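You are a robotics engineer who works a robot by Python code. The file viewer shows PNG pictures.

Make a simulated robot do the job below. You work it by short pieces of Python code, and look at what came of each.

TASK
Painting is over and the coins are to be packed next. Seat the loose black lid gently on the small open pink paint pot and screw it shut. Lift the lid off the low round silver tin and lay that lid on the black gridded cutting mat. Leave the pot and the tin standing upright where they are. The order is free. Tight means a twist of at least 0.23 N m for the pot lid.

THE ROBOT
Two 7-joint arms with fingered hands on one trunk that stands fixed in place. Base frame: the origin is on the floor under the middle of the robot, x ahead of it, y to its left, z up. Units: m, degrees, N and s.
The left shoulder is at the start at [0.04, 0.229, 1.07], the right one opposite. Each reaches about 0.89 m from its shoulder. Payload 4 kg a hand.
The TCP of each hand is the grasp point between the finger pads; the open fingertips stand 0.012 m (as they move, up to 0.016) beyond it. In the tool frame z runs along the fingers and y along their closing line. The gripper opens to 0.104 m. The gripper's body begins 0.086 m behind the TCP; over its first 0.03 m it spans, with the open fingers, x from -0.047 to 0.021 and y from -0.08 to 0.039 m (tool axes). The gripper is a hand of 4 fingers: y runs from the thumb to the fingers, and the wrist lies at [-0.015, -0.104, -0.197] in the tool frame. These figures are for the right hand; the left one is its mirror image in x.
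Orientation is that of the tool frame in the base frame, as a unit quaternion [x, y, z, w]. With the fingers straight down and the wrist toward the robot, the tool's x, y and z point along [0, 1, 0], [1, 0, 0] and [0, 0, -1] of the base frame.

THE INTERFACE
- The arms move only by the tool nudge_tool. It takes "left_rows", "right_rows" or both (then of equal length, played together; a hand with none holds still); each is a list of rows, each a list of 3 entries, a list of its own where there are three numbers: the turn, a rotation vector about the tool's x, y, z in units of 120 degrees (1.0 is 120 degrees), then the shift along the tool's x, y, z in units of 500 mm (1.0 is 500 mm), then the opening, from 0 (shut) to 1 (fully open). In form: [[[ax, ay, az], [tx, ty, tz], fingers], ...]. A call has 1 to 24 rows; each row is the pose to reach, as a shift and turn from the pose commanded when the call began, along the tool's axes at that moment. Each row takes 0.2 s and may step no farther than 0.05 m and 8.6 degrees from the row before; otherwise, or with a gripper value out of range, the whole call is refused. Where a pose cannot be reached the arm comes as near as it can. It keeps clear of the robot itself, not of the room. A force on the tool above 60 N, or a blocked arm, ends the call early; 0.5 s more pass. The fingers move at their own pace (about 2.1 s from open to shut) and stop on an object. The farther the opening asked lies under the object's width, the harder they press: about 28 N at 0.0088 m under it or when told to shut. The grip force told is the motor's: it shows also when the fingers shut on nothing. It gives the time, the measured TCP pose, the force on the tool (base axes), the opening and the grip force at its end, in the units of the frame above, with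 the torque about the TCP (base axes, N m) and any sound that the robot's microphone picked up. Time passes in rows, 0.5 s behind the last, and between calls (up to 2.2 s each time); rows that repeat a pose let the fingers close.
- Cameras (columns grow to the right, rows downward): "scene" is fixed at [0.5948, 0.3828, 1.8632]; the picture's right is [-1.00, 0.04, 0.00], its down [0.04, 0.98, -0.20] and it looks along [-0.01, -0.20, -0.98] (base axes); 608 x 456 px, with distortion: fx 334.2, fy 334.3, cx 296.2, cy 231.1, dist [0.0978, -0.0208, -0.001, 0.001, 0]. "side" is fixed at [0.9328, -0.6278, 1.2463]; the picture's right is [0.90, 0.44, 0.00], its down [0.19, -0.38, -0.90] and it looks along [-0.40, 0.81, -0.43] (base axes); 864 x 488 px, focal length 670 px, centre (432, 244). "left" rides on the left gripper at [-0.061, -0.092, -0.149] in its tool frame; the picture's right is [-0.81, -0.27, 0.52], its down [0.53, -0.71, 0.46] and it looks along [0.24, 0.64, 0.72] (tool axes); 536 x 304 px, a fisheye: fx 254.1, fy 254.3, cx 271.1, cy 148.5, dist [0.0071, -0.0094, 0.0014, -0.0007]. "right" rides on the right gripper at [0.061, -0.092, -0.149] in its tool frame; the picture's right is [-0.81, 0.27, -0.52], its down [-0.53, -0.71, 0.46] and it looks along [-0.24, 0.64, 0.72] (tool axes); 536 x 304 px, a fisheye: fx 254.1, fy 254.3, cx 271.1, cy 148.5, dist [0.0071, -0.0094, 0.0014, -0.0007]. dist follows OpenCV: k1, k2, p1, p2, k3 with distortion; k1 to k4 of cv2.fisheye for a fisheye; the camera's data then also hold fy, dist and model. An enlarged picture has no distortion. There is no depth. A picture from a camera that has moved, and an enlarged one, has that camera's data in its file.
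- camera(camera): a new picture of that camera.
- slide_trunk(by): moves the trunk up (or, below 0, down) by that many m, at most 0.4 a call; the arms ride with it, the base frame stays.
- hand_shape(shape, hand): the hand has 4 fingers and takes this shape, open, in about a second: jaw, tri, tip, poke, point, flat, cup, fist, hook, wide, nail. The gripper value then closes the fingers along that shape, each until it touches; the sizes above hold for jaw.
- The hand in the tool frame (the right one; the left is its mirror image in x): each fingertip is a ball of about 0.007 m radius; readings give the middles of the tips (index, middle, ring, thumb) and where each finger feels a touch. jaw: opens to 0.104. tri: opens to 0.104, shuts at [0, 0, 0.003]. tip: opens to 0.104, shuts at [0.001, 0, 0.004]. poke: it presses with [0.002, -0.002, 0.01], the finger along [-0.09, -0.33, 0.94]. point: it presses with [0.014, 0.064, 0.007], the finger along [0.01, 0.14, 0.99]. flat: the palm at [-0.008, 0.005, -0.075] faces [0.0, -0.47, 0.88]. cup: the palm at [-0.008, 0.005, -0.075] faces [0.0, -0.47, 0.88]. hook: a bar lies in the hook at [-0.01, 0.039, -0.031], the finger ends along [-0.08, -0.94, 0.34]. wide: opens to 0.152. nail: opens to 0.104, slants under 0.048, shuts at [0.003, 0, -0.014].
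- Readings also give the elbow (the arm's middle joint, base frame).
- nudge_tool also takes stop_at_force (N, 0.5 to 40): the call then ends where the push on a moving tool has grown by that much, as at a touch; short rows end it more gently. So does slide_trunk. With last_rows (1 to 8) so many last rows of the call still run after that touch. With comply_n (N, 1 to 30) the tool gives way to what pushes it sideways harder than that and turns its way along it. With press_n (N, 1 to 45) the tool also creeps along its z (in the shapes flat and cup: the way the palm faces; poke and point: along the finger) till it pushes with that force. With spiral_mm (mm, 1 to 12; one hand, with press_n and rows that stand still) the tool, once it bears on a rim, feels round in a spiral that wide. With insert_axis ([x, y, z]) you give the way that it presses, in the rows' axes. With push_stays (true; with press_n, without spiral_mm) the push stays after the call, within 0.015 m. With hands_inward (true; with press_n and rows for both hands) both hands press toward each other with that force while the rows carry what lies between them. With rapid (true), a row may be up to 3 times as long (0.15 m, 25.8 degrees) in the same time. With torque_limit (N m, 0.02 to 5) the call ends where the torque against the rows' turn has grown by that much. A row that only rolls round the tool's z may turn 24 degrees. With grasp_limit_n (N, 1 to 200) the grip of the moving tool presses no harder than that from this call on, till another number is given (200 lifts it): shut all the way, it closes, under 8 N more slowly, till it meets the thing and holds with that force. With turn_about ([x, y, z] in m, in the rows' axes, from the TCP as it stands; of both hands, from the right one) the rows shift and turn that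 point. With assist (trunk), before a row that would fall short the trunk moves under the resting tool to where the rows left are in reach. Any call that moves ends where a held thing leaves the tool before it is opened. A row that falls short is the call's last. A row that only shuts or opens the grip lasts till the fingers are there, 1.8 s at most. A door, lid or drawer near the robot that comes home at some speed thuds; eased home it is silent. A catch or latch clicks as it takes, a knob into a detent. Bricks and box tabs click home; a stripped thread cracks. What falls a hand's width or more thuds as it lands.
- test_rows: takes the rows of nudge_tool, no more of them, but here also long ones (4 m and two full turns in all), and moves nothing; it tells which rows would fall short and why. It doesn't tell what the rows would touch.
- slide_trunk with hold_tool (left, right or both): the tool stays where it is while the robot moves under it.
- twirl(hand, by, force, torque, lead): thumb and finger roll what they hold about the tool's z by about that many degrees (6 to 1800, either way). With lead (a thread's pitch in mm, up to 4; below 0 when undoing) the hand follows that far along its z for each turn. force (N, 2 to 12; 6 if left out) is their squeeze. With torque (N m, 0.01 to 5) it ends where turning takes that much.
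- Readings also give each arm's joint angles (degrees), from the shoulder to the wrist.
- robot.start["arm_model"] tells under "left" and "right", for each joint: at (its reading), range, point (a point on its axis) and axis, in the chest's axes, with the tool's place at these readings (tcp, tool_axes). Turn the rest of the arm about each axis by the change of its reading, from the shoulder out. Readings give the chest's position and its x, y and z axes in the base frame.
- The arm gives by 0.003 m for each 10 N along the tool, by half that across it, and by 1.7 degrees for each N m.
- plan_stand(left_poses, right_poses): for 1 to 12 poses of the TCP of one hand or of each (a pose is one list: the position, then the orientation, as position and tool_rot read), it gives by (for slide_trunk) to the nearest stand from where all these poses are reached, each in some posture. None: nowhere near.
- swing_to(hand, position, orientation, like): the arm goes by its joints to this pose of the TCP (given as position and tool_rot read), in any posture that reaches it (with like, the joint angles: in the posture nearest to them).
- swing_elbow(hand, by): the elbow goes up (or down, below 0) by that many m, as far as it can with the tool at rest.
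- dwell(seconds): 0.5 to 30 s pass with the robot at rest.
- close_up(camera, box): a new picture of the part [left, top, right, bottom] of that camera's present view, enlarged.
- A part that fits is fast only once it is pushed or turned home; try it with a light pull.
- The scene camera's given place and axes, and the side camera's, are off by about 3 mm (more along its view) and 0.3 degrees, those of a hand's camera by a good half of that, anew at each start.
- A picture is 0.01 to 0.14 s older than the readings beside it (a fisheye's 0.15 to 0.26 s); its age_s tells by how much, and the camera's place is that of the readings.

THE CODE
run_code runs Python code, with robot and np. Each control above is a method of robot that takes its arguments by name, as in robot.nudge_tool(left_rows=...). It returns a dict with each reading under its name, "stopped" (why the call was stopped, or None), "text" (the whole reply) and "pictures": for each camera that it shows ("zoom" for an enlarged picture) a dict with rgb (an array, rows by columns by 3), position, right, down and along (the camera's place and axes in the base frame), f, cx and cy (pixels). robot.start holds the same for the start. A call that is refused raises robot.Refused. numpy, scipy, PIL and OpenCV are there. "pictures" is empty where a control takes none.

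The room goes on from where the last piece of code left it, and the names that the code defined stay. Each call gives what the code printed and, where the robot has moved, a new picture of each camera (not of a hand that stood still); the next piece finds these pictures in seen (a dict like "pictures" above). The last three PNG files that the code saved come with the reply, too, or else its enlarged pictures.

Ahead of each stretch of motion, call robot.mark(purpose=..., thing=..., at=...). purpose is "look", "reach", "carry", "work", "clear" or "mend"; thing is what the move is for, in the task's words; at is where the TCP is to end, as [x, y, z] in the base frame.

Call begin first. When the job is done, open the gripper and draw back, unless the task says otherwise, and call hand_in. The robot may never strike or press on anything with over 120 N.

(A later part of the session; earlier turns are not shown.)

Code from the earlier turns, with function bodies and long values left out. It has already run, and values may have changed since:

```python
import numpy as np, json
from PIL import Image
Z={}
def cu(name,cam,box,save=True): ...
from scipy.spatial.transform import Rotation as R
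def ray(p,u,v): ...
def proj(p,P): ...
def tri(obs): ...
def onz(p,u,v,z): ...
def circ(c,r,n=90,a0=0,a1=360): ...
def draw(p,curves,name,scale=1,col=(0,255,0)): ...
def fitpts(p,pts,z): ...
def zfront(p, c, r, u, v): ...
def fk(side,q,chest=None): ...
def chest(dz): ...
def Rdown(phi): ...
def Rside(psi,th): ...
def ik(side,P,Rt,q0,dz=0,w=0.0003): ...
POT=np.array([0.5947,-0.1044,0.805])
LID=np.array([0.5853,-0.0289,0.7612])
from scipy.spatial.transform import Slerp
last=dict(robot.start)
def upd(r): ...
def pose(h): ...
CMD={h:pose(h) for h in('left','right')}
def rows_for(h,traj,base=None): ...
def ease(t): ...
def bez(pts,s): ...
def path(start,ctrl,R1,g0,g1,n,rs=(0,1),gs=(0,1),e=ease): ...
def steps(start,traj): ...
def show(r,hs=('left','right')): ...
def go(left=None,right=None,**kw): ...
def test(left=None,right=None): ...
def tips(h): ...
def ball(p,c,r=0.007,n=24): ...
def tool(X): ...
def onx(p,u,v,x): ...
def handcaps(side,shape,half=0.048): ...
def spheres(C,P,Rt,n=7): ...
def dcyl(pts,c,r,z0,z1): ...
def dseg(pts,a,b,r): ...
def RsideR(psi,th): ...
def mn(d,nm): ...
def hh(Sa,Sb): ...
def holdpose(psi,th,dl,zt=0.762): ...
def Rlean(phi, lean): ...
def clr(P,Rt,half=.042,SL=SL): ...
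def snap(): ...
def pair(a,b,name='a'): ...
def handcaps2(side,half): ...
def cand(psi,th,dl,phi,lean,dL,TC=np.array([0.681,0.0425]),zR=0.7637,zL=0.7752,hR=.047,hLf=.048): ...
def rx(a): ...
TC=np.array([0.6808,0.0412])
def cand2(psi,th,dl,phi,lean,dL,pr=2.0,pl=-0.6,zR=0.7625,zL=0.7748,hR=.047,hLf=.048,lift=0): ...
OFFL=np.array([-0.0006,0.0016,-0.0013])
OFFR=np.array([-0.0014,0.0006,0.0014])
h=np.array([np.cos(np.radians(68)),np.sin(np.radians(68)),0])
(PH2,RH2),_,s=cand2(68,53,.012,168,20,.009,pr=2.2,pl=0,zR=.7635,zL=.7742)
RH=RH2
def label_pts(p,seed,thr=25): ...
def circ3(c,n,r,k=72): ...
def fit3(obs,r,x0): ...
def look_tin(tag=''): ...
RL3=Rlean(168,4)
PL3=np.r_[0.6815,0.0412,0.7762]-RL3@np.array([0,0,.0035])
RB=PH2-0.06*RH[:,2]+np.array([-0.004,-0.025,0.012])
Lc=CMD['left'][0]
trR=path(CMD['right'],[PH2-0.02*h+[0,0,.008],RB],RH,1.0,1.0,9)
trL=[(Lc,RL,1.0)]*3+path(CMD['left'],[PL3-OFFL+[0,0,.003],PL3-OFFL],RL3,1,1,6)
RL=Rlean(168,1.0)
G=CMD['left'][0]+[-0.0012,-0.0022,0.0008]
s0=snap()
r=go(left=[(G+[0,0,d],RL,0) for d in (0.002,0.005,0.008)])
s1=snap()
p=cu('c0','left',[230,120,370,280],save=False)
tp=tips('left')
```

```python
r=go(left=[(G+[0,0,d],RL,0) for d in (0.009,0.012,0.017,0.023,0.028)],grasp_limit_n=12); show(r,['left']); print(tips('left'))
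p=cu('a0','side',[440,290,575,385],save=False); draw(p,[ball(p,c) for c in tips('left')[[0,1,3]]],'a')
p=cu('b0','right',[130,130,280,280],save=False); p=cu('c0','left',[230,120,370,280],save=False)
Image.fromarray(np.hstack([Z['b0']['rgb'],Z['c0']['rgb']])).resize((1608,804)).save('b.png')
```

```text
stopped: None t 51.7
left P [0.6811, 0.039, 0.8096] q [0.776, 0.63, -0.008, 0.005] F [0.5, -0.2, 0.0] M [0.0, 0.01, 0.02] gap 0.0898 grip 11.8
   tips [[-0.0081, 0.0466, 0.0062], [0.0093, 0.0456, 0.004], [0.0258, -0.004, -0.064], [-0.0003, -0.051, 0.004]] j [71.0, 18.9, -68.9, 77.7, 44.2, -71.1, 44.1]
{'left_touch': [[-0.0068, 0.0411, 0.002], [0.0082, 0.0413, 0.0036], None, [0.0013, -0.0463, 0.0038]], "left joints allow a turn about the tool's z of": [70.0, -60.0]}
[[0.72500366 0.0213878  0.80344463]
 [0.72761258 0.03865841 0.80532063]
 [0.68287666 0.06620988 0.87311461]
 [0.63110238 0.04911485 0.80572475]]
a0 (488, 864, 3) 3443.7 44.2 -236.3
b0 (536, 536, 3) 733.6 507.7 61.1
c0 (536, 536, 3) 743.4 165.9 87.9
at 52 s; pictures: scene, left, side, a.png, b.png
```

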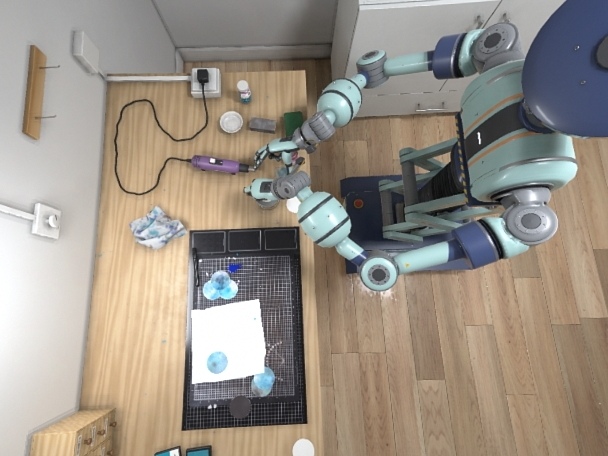

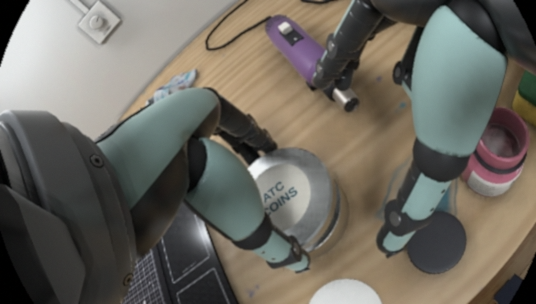

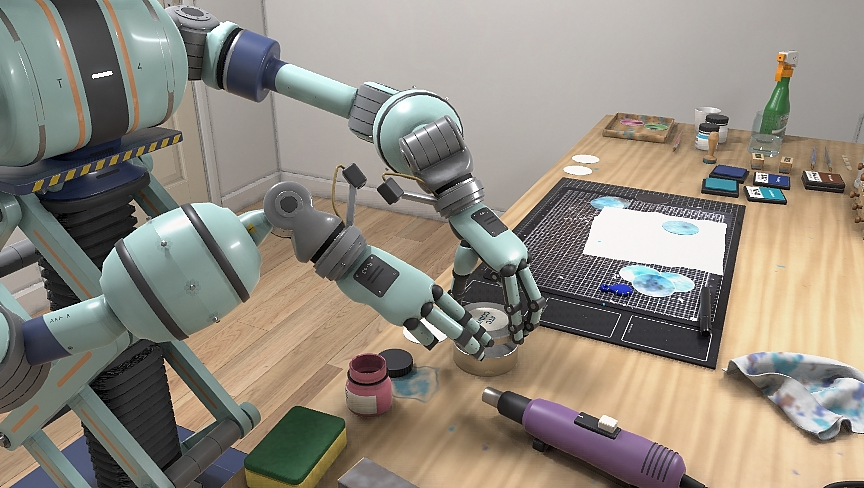

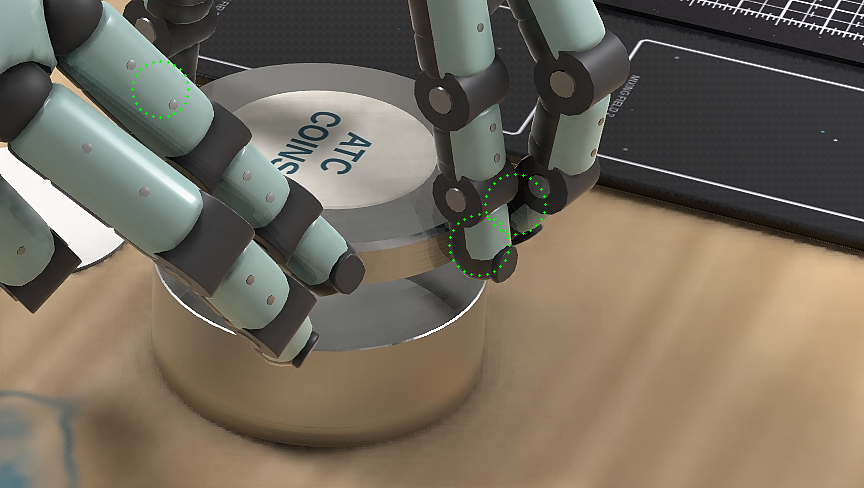

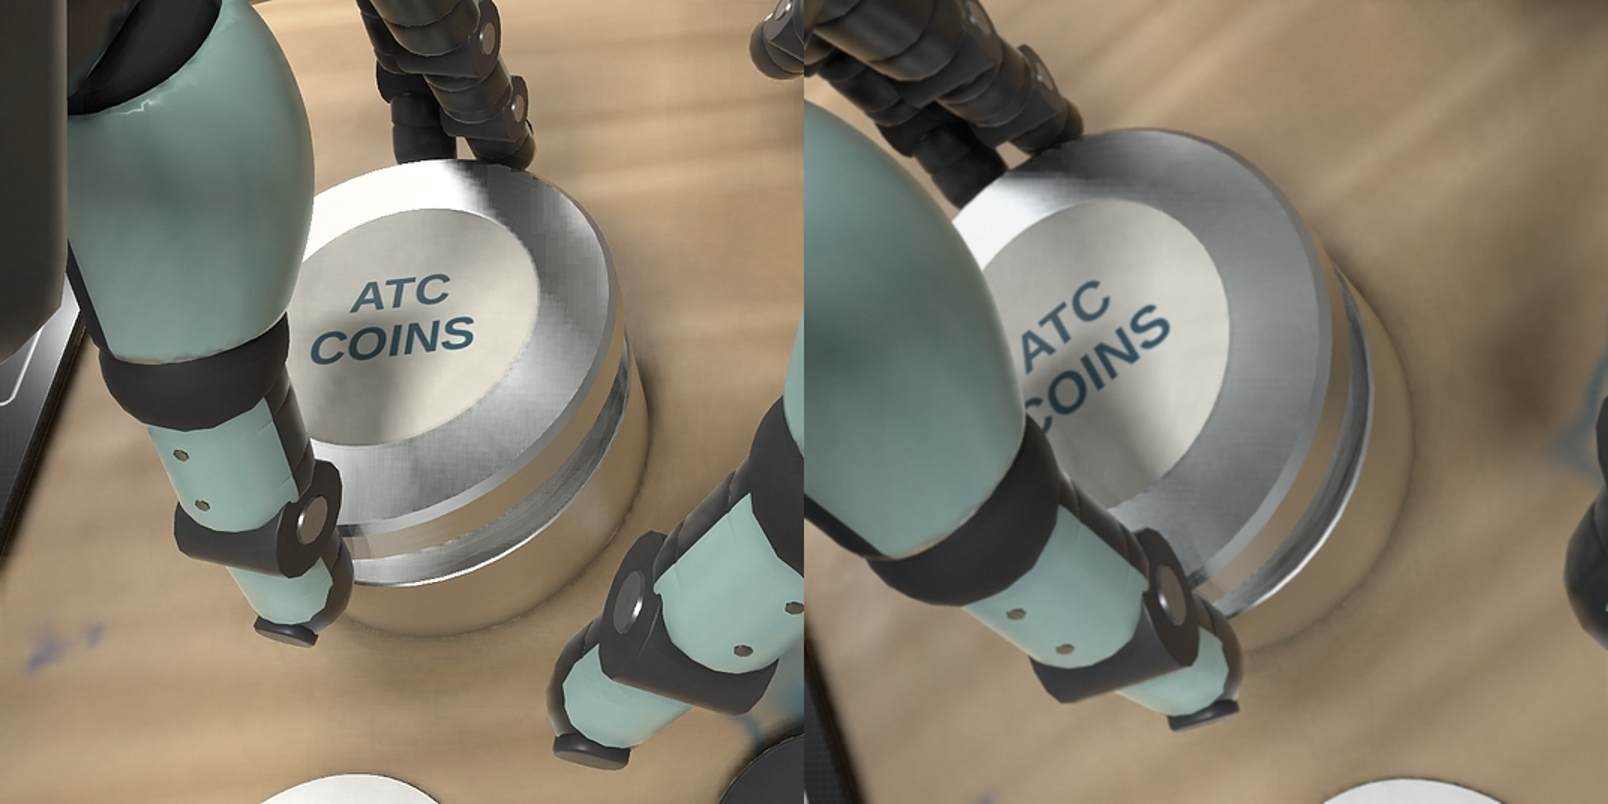

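```python
robot.mark(purpose="carry",thing="lid of the silver tin",at=[0.672,0.305,0.768])
M1=np.array([0.672,0.305,0.7745])-OFFL
RL=Rdown(170)
tr=path(CMD['left'],[CMD['left'][0]+[0,0.07,0.012],M1+[0,-0.015,0.04],M1],RL,0,0,13); print(steps(CMD['left'],tr))
r=go(left=tr); show(r,['left'])
if r['stopped'] is None and r['left_finger_gap']>0.07:
    r=go(left=[(M1-[0,0,d],RL,0) for d in (0.003,0.005,0.007,0.009,0.011)],stop_at_force=2.0); show(r,['left'])
p=cu('a0','side',[460,215,620,320],save=True)
```

```text
(np.float64(0.0404), np.float64(0.22))
stopped: None t 54.6
left P [0.6745, 0.3044, 0.7756] q [0.767, 0.642, -0.002, -0.001] F [-0.3, -0.1, 0.3] M [0.01, 0.03, 0.0] gap 0.0874 grip 12.3
   tips [[-0.0081, 0.0466, 0.0062], [0.0093, 0.0456, 0.004], [0.0258, -0.004, -0.064], [-0.0002, -0.0509, 0.0028]] j [62.8, 47.5, -62.2, 81.4, 57.8, -58.7, 22.1]
{'left_touch': [[-0.0072, 0.0414, 0.0014], [0.0086, 0.0413, 0.0045], None, [0.001, -0.0462, 0.0031]], "left joints allow a turn about the tool's z of": [70.0, -120.0]}
stopped: stopped in row 5 (left hand): the force on the tool changed by as much as was asked; the commanded pose now lies on the row's line, as far along as the tool got t 56.1
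left P [0.6728, 0.3051, 0.7701] q [0.767, 0.642, -0.002, -0.001] F [0.3, -1.2, 1.0] M [-0.06, -0.06, 0.0] gap 0.0873 grip 12.0
   tips [[-0.0081, 0.0466, 0.0062], [0.0093, 0.0456, 0.004], [0.0258, -0.004, -0.064], [-0.0002, -0.0509, 0.0028]] j [62.0, 47.5, -62.2, 81.5, 57.3, -58.0, 22.4]
{'left_touch': [[-0.0068, 0.0432, 0.0038], [0.0088, 0.0416, 0.0034], None, [0.001, -0.046, 0.0026]], "left joints allow a turn about the tool's z of": [70.0, -120.0], 'stopped in row 5 (left hand)': "the force on the tool changed by as much as was asked; the commanded pose now lies on the row's line, as far along as the tool got"}
a0 (488, 864, 3) 3115.7 -69.9 134.8
at 56 s; pictures: scene, left, side, a0.png
```

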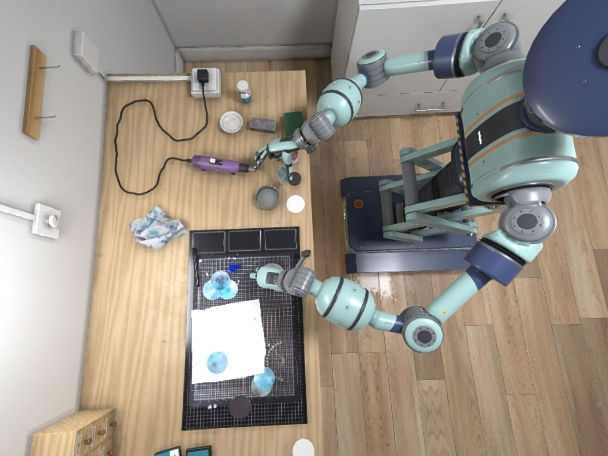

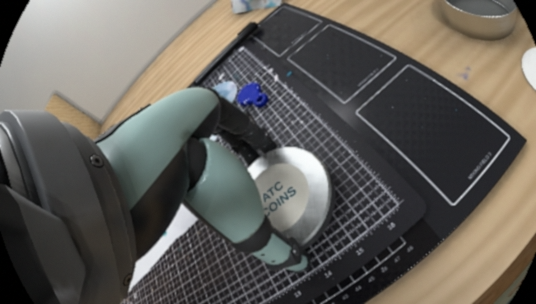

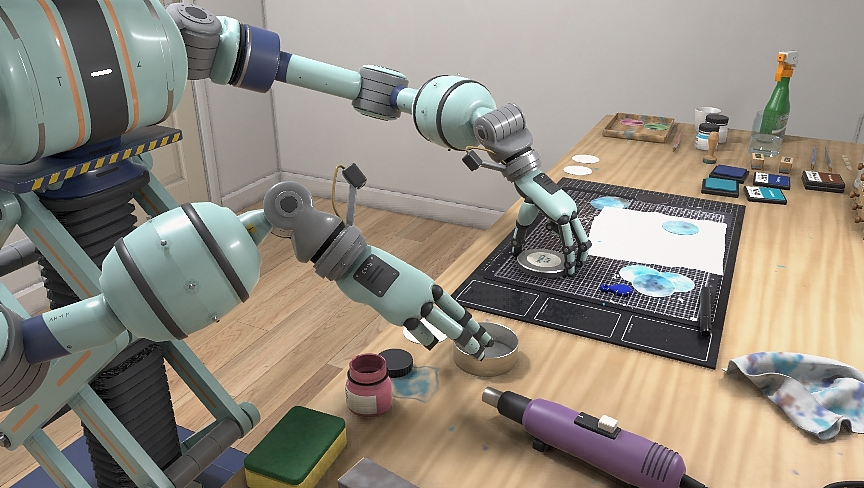

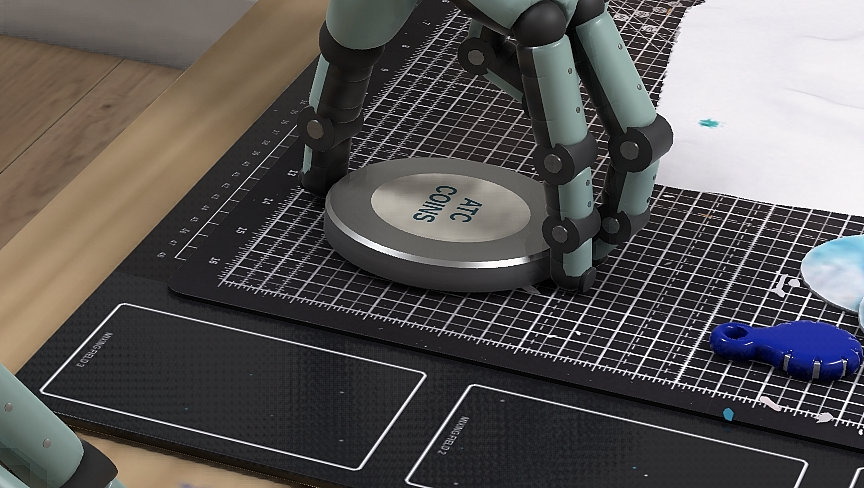

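```python
def potpose(psi,th,z,dl=0.0,c=None):
    c=POT if c is None else c
    Rt=Rside(psi,th); hh_=np.array([np.cos(np.radians(psi)),np.sin(np.radians(psi))]); return np.r_[c[:2]-dl*hh_,z]-Rt@np.array([0,0,.0035]),Rt
def mind(Sa,Sb):
    D=np.linalg.norm(Sa[0][:,None]-Sb[0][None],axis=2)-Sa[1][:,None]-Sb[1][None]; i,j=np.unravel_index(np.argmin(D),D.shape); return D[i,j],Sa[2][i]+'-'+Sb[2][j]
for th,z in ((26,.770),(30,.768),(30,.770),(34,.767),(38,.766)):
  for dl in (0,0.004):
    P,Rt=potpose(-75,th,z,dl); S=spheres(handcaps2('left',.0315),P,Rt); pts,rs,nm=S
    m=np.array([n[0] in 'rpf' for n in nm]); out=[]
    for half,zz in ((.0285,.8065),(.036,.8065),(.036,.818)):
        res=[(*mind(spheres(handcaps2('right',half),np.r_[POT[:2],zz],Rdown(ph)),S),ph) for ph in range(130,321,10)]
        d,nn,ph=min(res); out.append('%.1f %s@%d'%(d*1000,nn,ph))
    print(th,z,dl,'table',mn((pts[:,2]-rs-.75)[m],nm[m]),'pot',mn((dcyl(pts,POT,.0265,.75,.805)-rs)[m],nm[m]),'tin',mn(dcyl(pts,TC,.0425,.75,.779)-rs,nm),out)
```

```text
26 0.77 0 table r1 1.6 pot r2 16.4 tin r1 41.7 ['0.8 m3-i2@250', '-4.5 m3-i1@250', '3.8 m3-i1@260']
26 0.77 0.004 table r1 1.6 pot r2 20.4 tin r1 40.6 ['2.2 m3-i2@250', '-2.4 m3-i2@250', '5.9 m3-i1@260']
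30 0.768 0 table r1 3.0 pot r2 16.7 tin r1 42.4 ['0.5 m3-i2@250', '-5.6 m3-i1@250', '2.5 m3-i1@260']
30 0.768 0.004 table r1 3.0 pot r2 20.7 tin r1 41.2 ['2.1 m3-i2@250', '-3.2 m3-i1@250', '4.3 m3-i1@260']
30 0.77 0 table r1 5.0 pot r2 16.7 tin r1 42.7 ['-0.8 m3-i2@240', '-6.8 m3-i1@250', '1.1 m3-i1@260']
30 0.77 0.004 table r1 5.0 pot r2 20.7 tin r1 41.5 ['0.7 m3-i2@250', '-4.3 m3-i2@250', '3.0 m3-i1@260']
34 0.767 0 table r1 5.4 pot r2 16.8 tin r1 43.7 ['-1.0 m3-i1@250', '-7.2 m3-i1@250', '0.2 m3-i1@260']
34 0.767 0.004 table r1 5.4 pot r2 20.8 tin r1 42.5 ['1.0 m3-i2@250', '-5.1 m3-i1@250', '2.2 m3-i1@260']
38 0.766 0 table r1 7.9 pot r2 16.6 tin r1 45.6 ['-2.5 m3-i1@250', '-8.2 m3-i1@250', '-2.3 m3-i1@260']
38 0.766 0.004 table r1 7.9 pot r2 20.6 tin r1 44.4 ['-0.3 m3-i1@250', '-6.8 m3-i1@250', '0.3 m3-i1@260']
at 56 s; pictures: none, as the robot has not moved
```

```python
PHI0=318
HOV=np.r_[LID[:2],0.792]
n=24
trR=path(CMD['right'],[CMD['right'][0]+[-0.02,0,0.05],HOV-OFFR+[0,0,0.085],HOV-OFFR+[0,0,0.05],HOV-OFFR],Rdown(PHI0),1,0.66,n,gs=(0.1,0.7))
PLh,RLh=potpose(-75,29,.768,0.006)
LPRE=np.array([0.545,0.105,0.825])
trL=path(CMD['left'],[CMD['left'][0]+[0,0,0.13],LPRE+[0.02,0.08,0.05],LPRE],RLh,1,0.76,n,rs=(0.2,1),gs=(0.45,0.9))
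print(steps(CMD['right'],trR),steps(CMD['left'],trL))
for (P,Rt,g),(P2,R2,g2) in list(zip(trR,trL)):
    S=spheres(handcaps2('right',g*.052+.007),P+OFFR,Rt); pts,rs,nm=S; S2=spheres(handcaps2('left',g2*.052+.007),P2,R2)
    print(np.round(P,3),np.round(P2,3),hh(S,S2),'| tin',mn(dcyl(pts,TC,.0425,.75,.779)-rs,nm),'| pot',mn(dcyl(pts,POT,.0265,.75,.805)-rs,nm),'| L-lid',mn(dcyl(S2[0],[.672,.305],.0425,.75,.766)-S2[1],S2[2]),'| Ltab',mn(S2[0][:,2]-S2[1]-.755,S2[2]))
test(left=trL,right=trR)
```

```text
(np.float64(0.0082), np.float64(8.65)) (np.float64(0.0202), np.float64(4.38))
[ 0.655 -0.029  0.827] [0.673 0.305 0.772] cam-cam 260.8 | tin t3 61.3 | pot r2 40.3 | L-lid t3 8.2 | Ltab m3 5.3
[ 0.654 -0.029  0.829] [0.673 0.305 0.777] cam-cam 266.2 | tin m3 63.7 | pot r2 43.1 | L-lid t3 10.1 | Ltab m3 10.2
[ 0.652 -0.029  0.833] [0.672 0.305 0.784] cam-cam 272.4 | tin m3 64.1 | pot r2 47.1 | L-lid t3 15.1 | Ltab m3 17.8
[ 0.65  -0.029  0.838] [0.671 0.304 0.794] cam-cam 279.1 | tin m3 65.5 | pot r2 52.1 | L-lid m3 21.9 | Ltab m3 27.7
[ 0.646 -0.029  0.844] [0.67  0.301 0.806] t3-cam 286.6 | tin m3 67.9 | pot t3 49.7 | L-lid m3 31.2 | Ltab m3 39.1
[ 0.641 -0.029  0.849] [0.666 0.298 0.818] i3-i1 279.8 | tin m3 71.4 | pot t3 47.0 | L-lid m3 41.9 | Ltab m3 51.3
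[ 0.636 -0.029  0.854] [0.662 0.293 0.83 ] i3-i1 270.9 | tin m3 75.4 | pot t3 45.1 | L-lid m3 53.0 | Ltab m3 63.4
[ 0.629 -0.029  0.858] [0.656 0.285 0.841] i3-i2 259.6 | tin m3 79.3 | pot t3 43.6 | L-lid m3 63.7 | Ltab t3 74.3
[ 0.622 -0.029  0.861] [0.648 0.275 0.85 ] i3-i3 246.7 | tin m3 82.5 | pot t3 42.2 | L-lid m3 73.0 | Ltab t3 83.3
[ 0.616 -0.029  0.862] [0.638 0.264 0.857] i3-i3 232.4 | tin m3 84.2 | pot t3 40.5 | L-lid m3 80.5 | Ltab t3 90.2
[ 0.609 -0.029  0.861] [0.628 0.25  0.862] i3-i3 217.5 | tin m3 84.1 | pot t3 38.0 | L-lid m3 86.0 | Ltab t3 94.9
[ 0.603 -0.029  0.859] [0.616 0.235 0.865] i3-i3 202.3 | tin m3 82.4 | pot t3 34.5 | L-lid m3 90.4 | Ltab t3 97.2
[ 0.598 -0.029  0.854] [0.605 0.219 0.865] i3-i3 187.2 | tin m3 79.7 | pot t3 30.1 | L-lid m3 95.2 | Ltab t3 97.5
[ 0.594 -0.029  0.848] [0.593 0.202 0.864] m2-i3 171.2 | tin m3 76.5 | pot t3 24.7 | L-lid m3 101.1 | Ltab t3 95.8
[ 0.591 -0.029  0.842] [0.583 0.186 0.86 ] m2-i3 154.1 | tin m3 73.1 | pot t3 18.7 | L-lid m3 108.4 | Ltab t3 92.6
[ 0.589 -0.029  0.834] [0.573 0.17  0.856] m2-i3 138.8 | tin m3 70.1 | pot t3 12.7 | L-lid m3 116.7 | Ltab m3 87.9
[ 0.588 -0.029  0.826] [0.565 0.155 0.851] m2-i3 125.5 | tin m3 67.7 | pot t3 7.4 | L-lid r1 121.1 | Ltab m3 82.1
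[ 0.587 -0.029  0.818] [0.559 0.142 0.845] m2-i3 114.0 | tin m3 66.5 | pot t3 3.8 | L-lid r1 125.8 | Ltab m3 75.9
[ 0.587 -0.029  0.81 ] [0.554 0.131 0.84 ] m2-i3 104.9 | tin m3 66.4 | pot t3 4.0 | L-lid r1 129.8 | Ltab m3 69.9
[ 0.587 -0.029  0.804] [0.55  0.122 0.835] m1-i3 97.3 | tin m3 67.5 | pot t3 5.6 | L-lid p2 131.0 | Ltab m3 64.4
[ 0.587 -0.029  0.798] [0.548 0.114 0.831] m1-i3 92.2 | tin r1 66.3 | pot t2 7.9 | L-lid p2 130.7 | Ltab m3 59.8
[ 0.587 -0.029  0.794] [0.546 0.109 0.828] r1-i3 87.1 | tin r1 65.1 | pot t2 9.5 | L-lid p2 130.6 | Ltab m3 56.3
[ 0.587 -0.029  0.791] [0.545 0.106 0.826] r1-i3 83.9 | tin r2 64.8 | pot t2 11.9 | L-lid p2 130.2 | Ltab m3 54.0
[ 0.587 -0.03   0.791] [0.545 0.105 0.825] m1-t3 83.0 | tin r2 64.9 | pot t2 14.4 | L-lid p2 129.6 | Ltab r1 52.4
every row is in reach
left fingertips at the last pose, as now bent (base frame): [[0.592, 0.108, 0.827], [0.588, 0.117, 0.813], [0.523, 0.17, 0.833], [0.496, 0.089, 0.821]]
right fingertips at the last pose, as now bent (base frame): [[0.536, 0.004, 0.789], [0.547, 0.018, 0.788], [0.607, -0.015, 0.847], [0.629, -0.068, 0.79]]
at 56 s; pictures: scene, side
```

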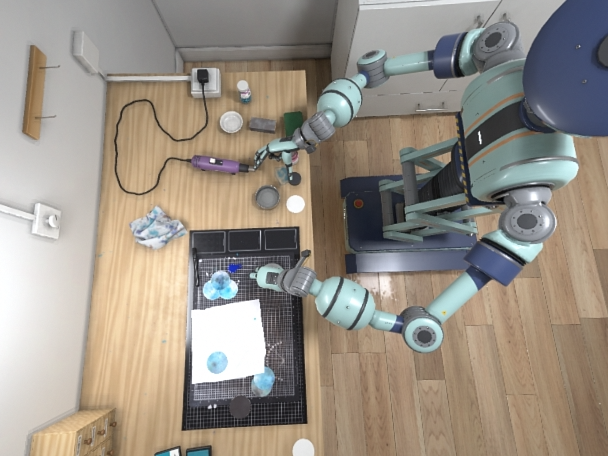

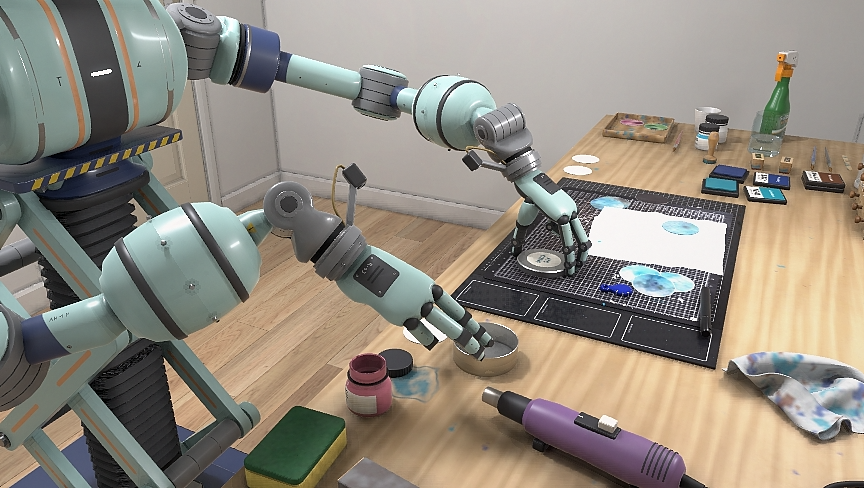

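```python
def path(start,ctrl,R1,g0,g1,n,rs=(0,1),gs=(0,1),e=ease,mix=0.5):
    P0,R0=start; sl=Slerp([0,1],R.from_matrix([R0,R1])); out=[]
    for i in range(1,n+1):
        s=e(i/n); sr=np.clip((i/n-rs[0])/(rs[1]-rs[0]),0,1); sg=np.clip((i/n-gs[0])/(gs[1]-gs[0]),0,1)
        out.append((bez([P0]+list(ctrl),s),sl([(1-mix)*sr+mix*ease(sr)]).as_matrix()[0],g0+(g1-g0)*sg))
    return out
robot.mark(purpose="clear",thing="lid of the silver tin",at=[0.672,0.305,0.80])
r=go(left=[(CMD['left'][0],CMD['left'][1],1.0),(CMD['left'][0]+[0,0,.001],CMD['left'][1],1.0)]); show(r,['left'])
assert r['left_finger_gap']>0.095
robot.mark(purpose="reach",thing="loose black lid",at=[0.5853,-0.0289,0.7625])
HOV=np.r_[LID[:2],0.812]
trR=path(CMD['right'],[CMD['right'][0]+[-0.02,0,0.03],HOV-OFFR+[0,0,0.06],HOV-OFFR+[0,0,0.04],HOV-OFFR],Rdown(PHI0),1,0.66,n,gs=(0.1,0.6),mix=0.4)
trL=path(CMD['left'],[CMD['left'][0]+[0,0,0.13],LPRE+[0.02,0.08,0.05],LPRE],RLh,1,0.76,n,rs=(0.2,1),gs=(0.45,0.9))
print(steps(CMD['right'],trR),min((dcyl(S[0],POT,.0265,.75,.805)-S[1]).min() for S in [spheres(handcaps2('right',g*.052+.007),P+OFFR,Rt) for P,Rt,g in trR]))
r=go(left=trL,right=trR); show(r)
p=cu('a0','side',[320,250,500,420],save=False); draw(p,[ball(p,c) for c in tips('right')[[0,1,3]]]+[circ(LID,.023),circ(POT,.0205)],'a')
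p=cu('b0','right',[170,100,350,280],save=False); draw(p,[circ(LID,.023),circ(POT,.0205)]+[ball(p,c) for c in tips('right')[[0,1,3]]],'b',2)
```

```text
stopped: None t 58.0
left P [0.6727, 0.3051, 0.77] q [0.767, 0.642, -0.002, -0.001] F [0.3, 0.3, 0.0] M [0.05, 0.0, 0.05] gap 0.1017 grip 0.1
   tips [[-0.0095, 0.058, 0.0027], [0.0083, 0.059, 0.0045], [0.0251, -0.007, -0.0556], [0.0007, -0.0597, 0.0022]] j [62.1, 47.5, -62.2, 81.5, 57.3, -58.1, 22.3]
{"left joints allow a turn about the tool's z of": [70.0, -120.0]}
(np.float64(0.0074), np.float64(8.27)) 0.009837508349105996
stopped: None t 63.4
left P [0.5449, 0.1053, 0.8234] q [0.527, 0.682, -0.306, 0.404] F [-0.1, 0.4, 0.9] M [-0.01, -0.01, 0.0] gap 0.0859 grip 3.6
   tips [[-0.0074, 0.0477, 0.006], [0.0091, 0.0463, 0.0042], [0.0251, -0.007, -0.0556], [0.0002, -0.0468, 0.0038]] j [25.9, 49.1, -41.0, 120.6, 29.0, -37.1, 97.9]
right P [0.5864, -0.0285, 0.8122] q [-0.409, 0.913, 0.002, -0.001] F [0.0, 0.6, 0.1] M [0.0, 0.05, 0.03] gap 0.069 grip 0.1
   tips [[0.0099, 0.0417, 0.0042], [-0.0091, 0.0413, 0.0048], [-0.0247, -0.0067, -0.0547], [-0.0004, -0.0422, 0.0031]] j [77.4, 5.8, -67.9, 42.0, 102.4, -102.0, -100.2]
{"left joints allow a turn about the tool's z of": [360.0, -120.0], "right joints allow a turn about the tool's z of": [260.0, -10.0]}
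a0 (488, 864, 3) 1924.4 495.2 -17.2
b0 (536, 536, 3) 654.4 304.3 136.8
at 63 s; pictures: scene, right, left, side, a.png, b.png
```

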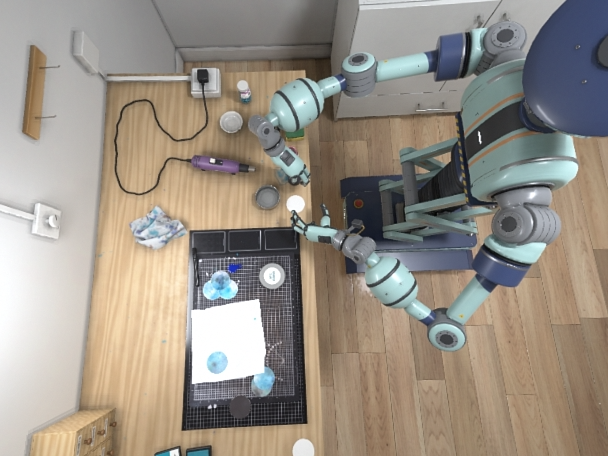

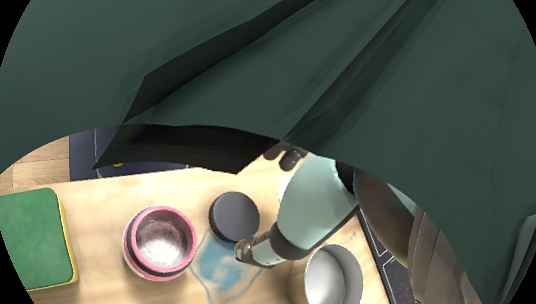

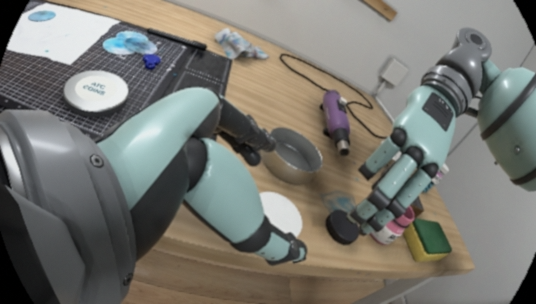

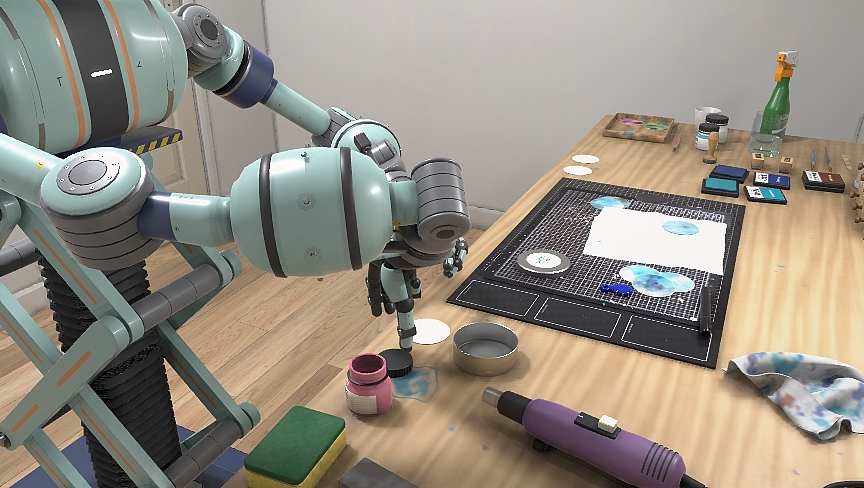

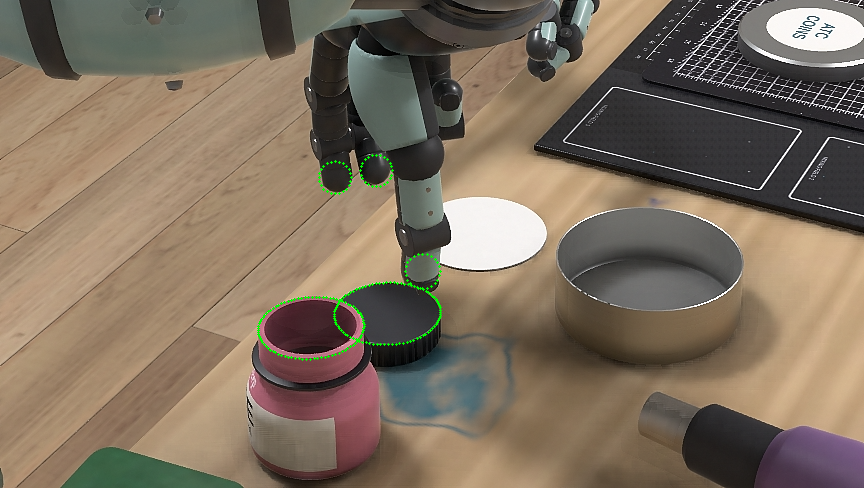

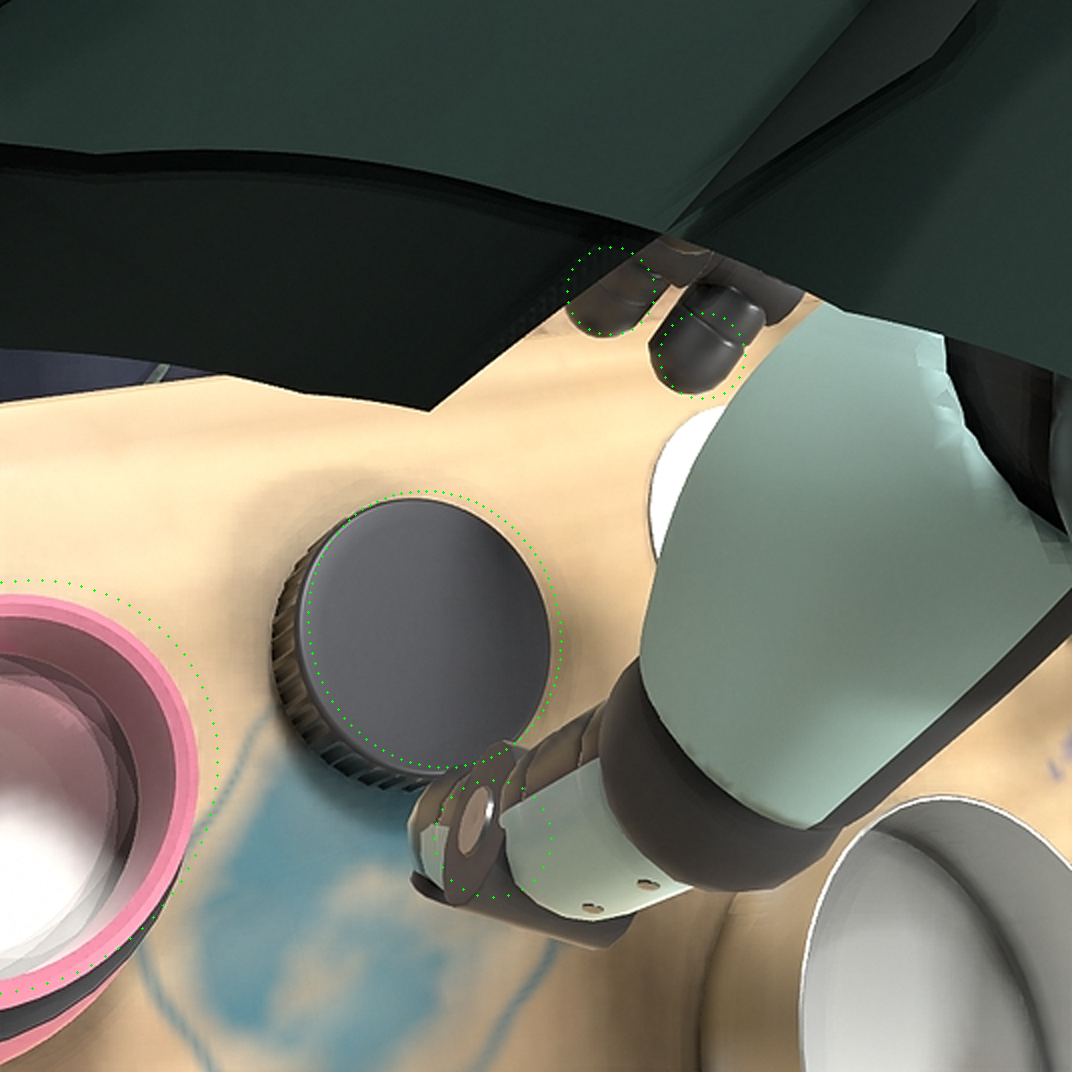

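```python
OFFR=np.array([-0.0012,0.0008,0.0015])
def RdP(phi,p=1.2): return Rdown(phi)@rx(-p)
Rg=RdP(PHI0); print('thumb/finger dz',(Rg@np.array([0,-.029,.003]))[2],(Rg@np.array([0,.029,.0046]))[2])
Gp=np.array([0.5856,-0.0292,0.7630])-OFFR
tr=path(CMD['right'],[Gp],Rg,0.66,0.60,6)
r=go(right=tr,grasp_limit_n=12); show(r,['right']); print(tips('right'))
if 'right_touch' not in r and abs(r['right_ft_force'][2])<2:
    r=go(right=[(Gp,Rg,0.0)]*3); show(r,['right']); print(tips('right'))
p=cu('a0','side',[330,325,474,407],save=False); draw(p,[ball(p,c) for c in tips('right')[[0,1,3]]]+[circ(LID,.023)],'a')
p=cu('b0','right',[180,140,320,280],save=False); draw(p,[circ(LID,.023)],'b',2)
```

```text
thumb/finger dz -0.0036066722270418883 -0.003991660967366938
stopped: None t 65.3
right P [0.5853, -0.0296, 0.7628] q [-0.408, 0.913, 0.009, -0.006] F [-0.5, 0.4, -0.4] M [-0.01, 0.0, 0.0] gap 0.063 grip 0.1
   tips [[0.0074, 0.0393, 0.0042], [-0.0091, 0.0383, 0.0038], [-0.0247, -0.0067, -0.0547], [0.0002, -0.0384, 0.0034]] j [74.1, 3.3, -68.2, 35.5, 100.1, -99.9, -106.1]
{"right joints allow a turn about the tool's z of": [250.0, 0.0]}
[[ 0.5510168  -0.00885305  0.75946585]
 [ 0.56277523  0.00276794  0.75978484]
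 [ 0.60776707 -0.01629806  0.81725511]
 [ 0.61370425 -0.05532104  0.75858257]]
stopped: None t 67.4
right P [0.5852, -0.0296, 0.7629] q [-0.408, 0.913, 0.009, -0.006] F [0.1, 0.9, -0.3] M [0.0, 0.01, -0.01] gap 0.0389 grip 8.6
   tips [[0.0083, 0.0256, 0.0037], [-0.0089, 0.0259, 0.0035], [-0.0246, -0.0055, -0.064], [0.0009, -0.0283, 0.0029]] j [74.1, 3.3, -68.2, 35.5, 100.1, -99.9, -106.1]
{'left_mean force': [0.11, 0.06, -0.14], 'right_mean force': [-0.03, -0.02, 0.06], 'right_touch': [[0.0074, 0.0211, 0.0029], [-0.0082, 0.0206, 0.0041], None, [-0.0008, -0.0236, 0.004]], "right joints allow a turn about the tool's z of": [250.0, 0.0]}
[[ 0.56052921 -0.01866668  0.75977681]
 [ 0.57178269 -0.00565482  0.75992104]
 [ 0.60687679 -0.0156795   0.82667889]
 [ 0.6056241  -0.04911202  0.75940038]]
a0 (488, 864, 3) 3989.6 610.5 -482.0
b0 (536, 536, 3) 848.6 352.6 29.3
at 67 s; pictures: scene, right, left, side, a.png, b.png
```

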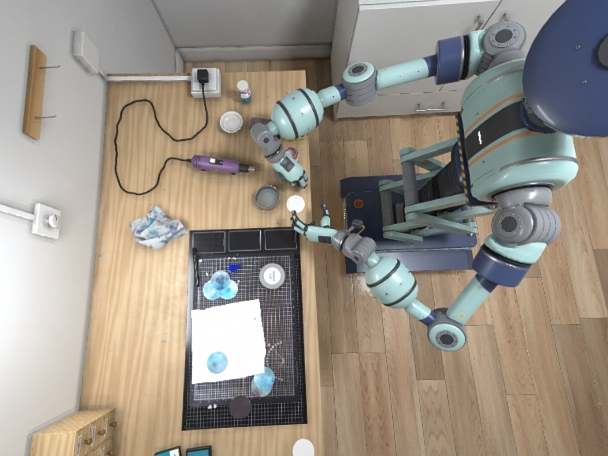

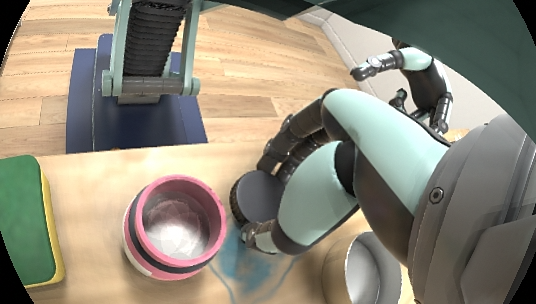

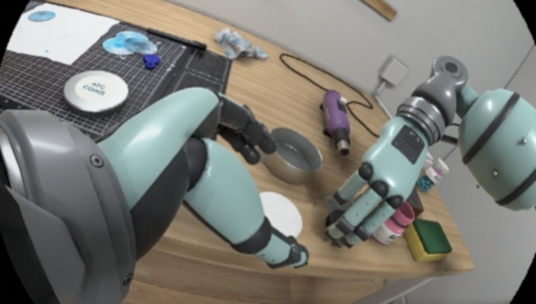

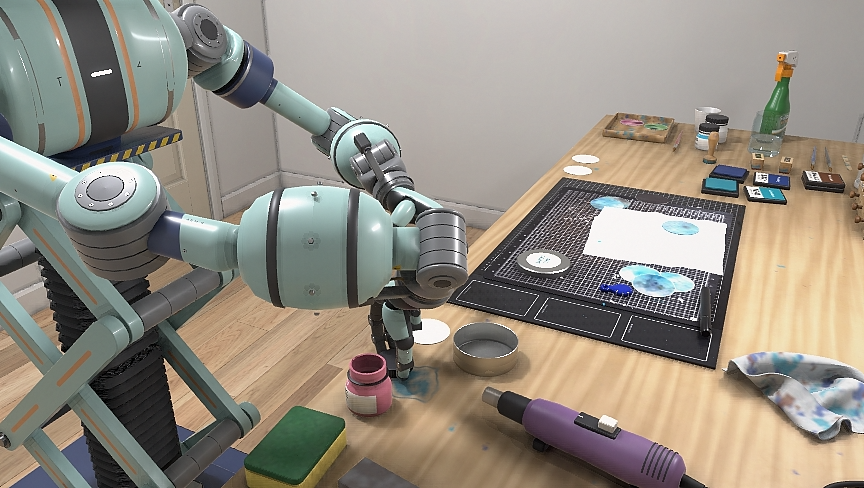

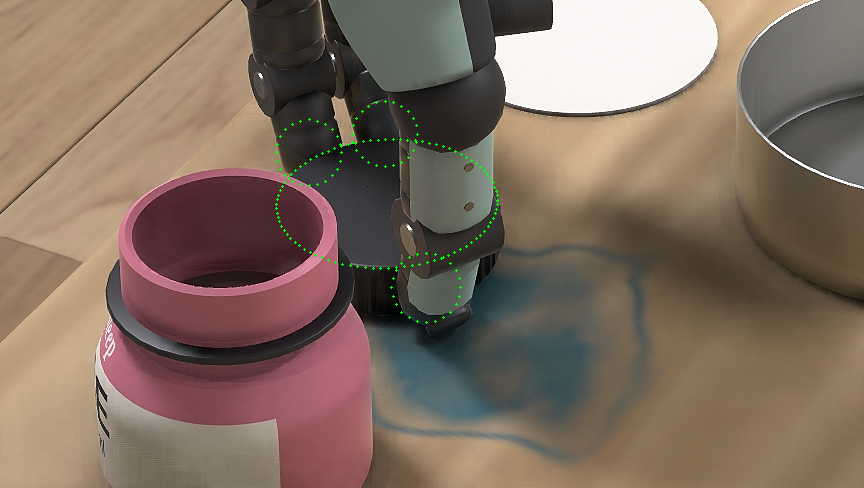

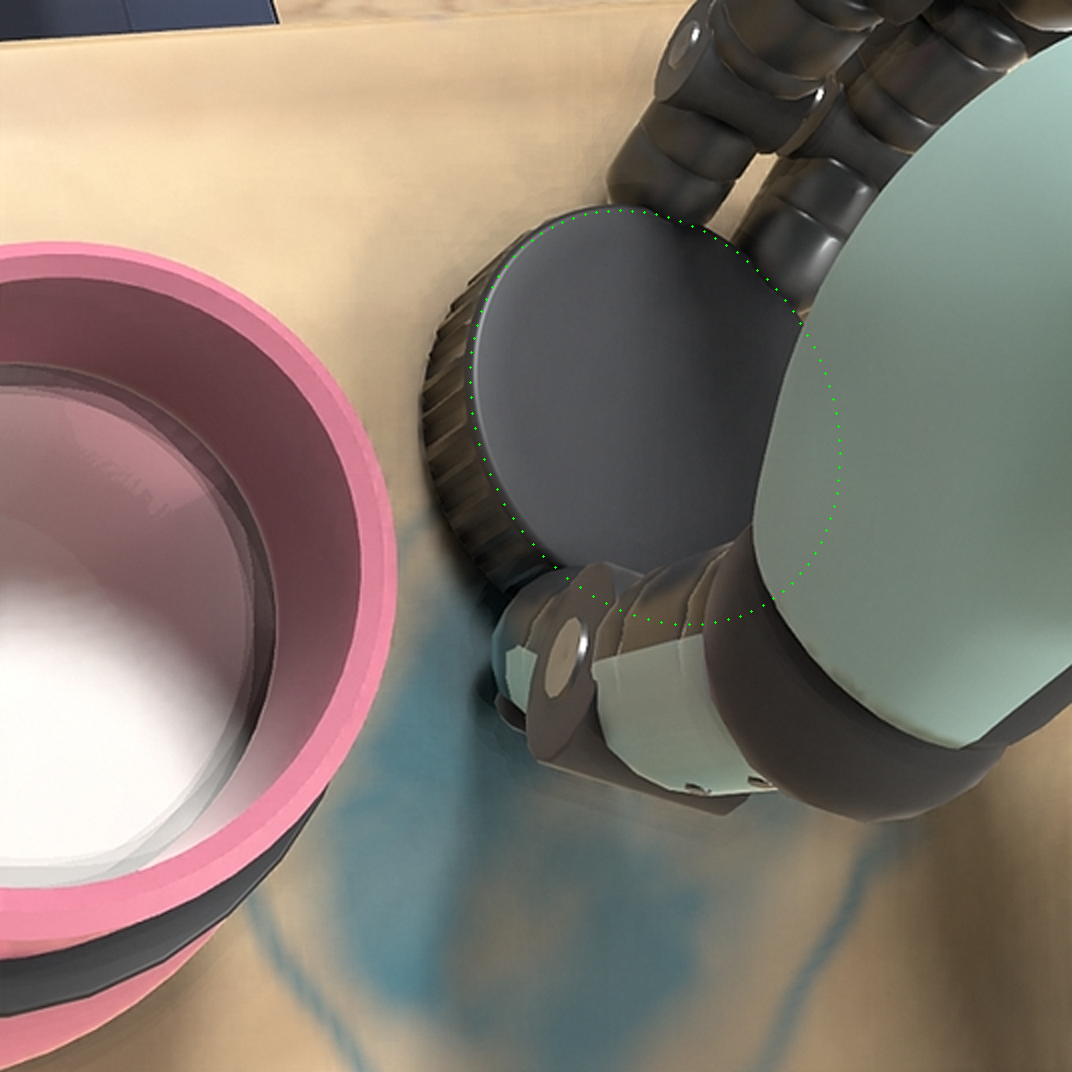

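```python
def camgap(q):
    P,Rt,pts=fk('right',q,chest(0)); w=pts[5]; a=pts[4]-w; a/=np.linalg.norm(a)
    out=[]
    for c in (np.array([.061,-.092,-.149]),np.array([.064,-.099,-.157])):
        X=P+Rt@c-w; s=X@a; rad=np.linalg.norm(X-s*a)
        t=np.linspace(0,np.pi,200); es=0.115+0.075*np.cos(t); er=0.06*np.sin(t)
        d=np.hypot(es-s,er-rad).min()*(1 if ((s-.115)/.075)**2+(rad/.06)**2>1 else -1); out.append(round(d*1000,1))
    return out
print('hover',camgap([77.4,5.8,-67.9,42.0,102.4,-102.0,-100.2]),'now',camgap(last['right_joint angles']))
q=np.array(last['right_joint angles'])
for ph in (318,305,295,285,275,265,250,220,190,160,140,125):
    q,e=ik('right',np.r_[POT[:2],0.818],Rdown(ph),q); print(ph,np.round(q),camgap(q),round(e,4))
```

```text
hover [np.float64(-7.9), np.float64(-13.1)] now [np.float64(1.1), np.float64(-3.7)]
318 [  77.   13.  -66.   44.  102. -106. -104.] [np.float64(-6.9), np.float64(-10.0)] 0.0
305 [ 75.  19. -64.  53. 103. -99. -90.] [np.float64(-13.4), np.float64(-21.6)] 0.0
295 [ 73.  22. -63.  60. 102. -93. -80.] [np.float64(-9.5), np.float64(-20.1)] 0.0
285 [ 71.  26. -62.  66. 101. -86. -69.] [np.float64(0.9), np.float64(-9.8)] 0.0
275 [ 70.  29. -61.  73.  98. -80. -58.] [np.float64(14.7), np.float64(4.9)] 0.0
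265 [ 68.  32. -61.  78.  94. -75. -46.] [np.float64(30.0), np.float64(21.2)] 0.0
250 [ 67.  35. -62.  86.  85. -69. -27.] [np.float64(52.8), np.float64(45.6)] 0.0
220 [ 62.  37. -59.  99.  60. -69.  14.] [np.float64(88.8), np.float64(84.9)] 0.0
190 [ 60.  32. -59. 104.  39. -84.  48.] [np.float64(108.7), np.float64(107.8)] 0.0
160 [  60.   24.  -60.  102.   27. -103.   74.] [np.float64(112.3), np.float64(114.0)] 0.0
140 [  66.   20.  -66.   96.   28. -113.   94.] [np.float64(111.0), np.float64(113.7)] 0.0
125 [  78.   19.  -82.   89.   45. -113.  116.] [np.float64(110.8), np.float64(113.5)] 0.0
at 67 s; pictures: none, as the robot has not moved
```

```python
OFFL=np.array([0.0,0.0003,-0.0014])
OV=Gp+np.r_[POT[:2]-LID[:2],0.062]
n=16
trR=path(CMD['right'],[Gp+[0,0,0.085],Gp+[0,-0.01,0.085],OV+[0,0,0.018],OV],Rg,0,0,11); trR+= [trR[-1]]*(n-11)
PLh,RLh=potpose(-75,29,.7685,0.0055)
zl=RLh[:,2]
trL=[(CMD['left'][0],CMD['left'][1],0.76)]*2+path(CMD['left'],[PLh-OFFL-0.10*zl+[0,0,-0.01],PLh-OFFL-0.04*zl+[0,0,-0.008],PLh-OFFL],RLh,0.76,0.70,n-2)
print(steps(CMD['right'],trR),steps(CMD['left'],trL))
for (P,Rt,g),(P2,R2,g2) in list(zip(trR,trL)):
    S=spheres(handcaps2('right',.028),P+OFFR,Rt); S2=spheres(handcaps2('left',g2*.052+.007),P2+OFFL,R2); lidc=P-Gp+LID
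    cp=circ(lidc-[0,0,.0114],.0233,36)
    print(np.round(P,3),np.round(P2,3),hh(S,S2),'| lid-pot %.1f'%(dcyl(cp,POT,.0235,.75,.805).min()*1000),'| R-pot',mn(dcyl(S[0],POT,.0235,.75,.805)-S[1],S[2]),'| L-pot',mn(dcyl(S2[0],POT,.0265,.75,.805)-S2[1],S2[2]),'| Ltab',mn(S2[0][:,2]-S2[1]-.75,S2[2]),'| Ltin',mn(dcyl(S2[0],TC,.0425,.75,.779)-S2[1],S2[2]))
test(left=trL,right=trR)
```

```text
(np.float64(0.0212), np.float64(0.0)) (np.float64(0.0264), np.float64(0.0))
[ 0.587 -0.03   0.768] [0.545 0.105 0.825] r1-i3 83.0 | lid-pot 29.3 | R-pot t1 18.0 | L-pot i3 183.0 | Ltab r1 56.0 | Ltin m3 77.1
[ 0.587 -0.03   0.785] [0.545 0.105 0.825] r1-i3 84.6 | lid-pot 28.9 | R-pot t2 19.5 | L-pot i3 183.0 | Ltab r1 56.0 | Ltin m3 77.1
[ 0.587 -0.033  0.807] [0.546 0.101 0.824] r1-i3 84.1 | lid-pot 26.7 | R-pot t3 22.9 | L-pot i3 178.5 | Ltab r1 55.4 | Ltin m3 73.8
[ 0.588 -0.038  0.825] [0.549 0.088 0.823] r1-i3 82.7 | lid-pot 22.3 | R-pot t3 24.0 | L-pot i3 165.8 | Ltab r1 53.7 | Ltin m3 64.5
[ 0.589 -0.05   0.836] [0.553 0.069 0.82 ] r1-i3 82.0 | lid-pot 21.3 | R-pot t3 25.6 | L-pot i3 146.5 | Ltab r1 50.7 | Ltin m3 51.6
[ 0.591 -0.066  0.84 ] [0.558 0.046 0.815] m2-t3 79.3 | lid-pot 22.9 | R-pot t3 25.6 | L-pot i3 122.9 | Ltab r1 46.5 | Ltin m3 38.8
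[ 0.593 -0.083  0.838] [0.564 0.02  0.81 ] m2-t3 73.6 | lid-pot 21.3 | R-pot t3 24.0 | L-pot i3 97.8 | Ltab r1 41.1 | Ltin m3 30.0
[ 0.595 -0.096  0.834] [ 0.569 -0.004  0.804] m3-t3 65.0 | lid-pot 17.0 | R-pot t3 19.6 | L-pot i3 73.7 | Ltab r1 34.7 | Ltin m2 27.0
[ 0.596 -0.103  0.829] [ 0.575 -0.027  0.797] m3-t3 53.6 | lid-pot 12.0 | R-pot t3 14.9 | L-pot i3 52.7 | Ltab r1 28.0 | Ltin m2 27.4
[ 0.596 -0.105  0.825] [ 0.579 -0.046  0.79 ] i3-t3 42.9 | lid-pot 8.2 | R-pot t3 11.4 | L-pot i3 36.1 | Ltab r1 21.4 | Ltin m1 29.8
[ 0.596 -0.106  0.824] [ 0.584 -0.063  0.784] i3-t3 36.4 | lid-pot 6.8 | R-pot t3 10.1 | L-pot i3 24.0 | Ltab r1 15.4 | Ltin m1 33.5
[ 0.596 -0.106  0.824] [ 0.587 -0.075  0.78 ] i3-t2 32.3 | lid-pot 6.8 | R-pot t3 10.1 | L-pot i3 16.5 | Ltab r1 10.5 | Ltin m1 37.8
[ 0.596 -0.106  0.824] [ 0.589 -0.085  0.776] m3-t1 29.1 | lid-pot 6.8 | R-pot t3 10.1 | L-pot i3 12.5 | Ltab r1 6.9 | Ltin r1 39.1
[ 0.596 -0.106  0.824] [ 0.591 -0.091  0.773] m3-t1 25.7 | lid-pot 6.8 | R-pot t3 10.1 | L-pot i3 10.7 | Ltab r1 4.4 | Ltin r1 39.7
[ 0.596 -0.106  0.824] [ 0.592 -0.095  0.772] i3-t1 23.5 | lid-pot 6.8 | R-pot t3 10.1 | L-pot t3 9.9 | Ltab r1 3.0 | Ltin r1 40.4
[ 0.596 -0.106  0.824] [ 0.592 -0.096  0.772] i3-t1 22.7 | lid-pot 6.8 | R-pot t3 10.1 | L-pot t3 9.4 | Ltab r1 2.6 | Ltin r1 40.7
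every row is in reach
left fingertips at the last pose, as now bent (base frame): [[0.64, -0.092, 0.775], [0.638, -0.083, 0.759], [0.57, -0.039, 0.774], [0.547, -0.111, 0.767]]
right fingertips at the last pose, as now bent (base frame): [[0.569, -0.094, 0.821], [0.581, -0.08, 0.821], [0.616, -0.091, 0.889], [0.616, -0.124, 0.821]]
at 67 s; pictures: scene, side
```

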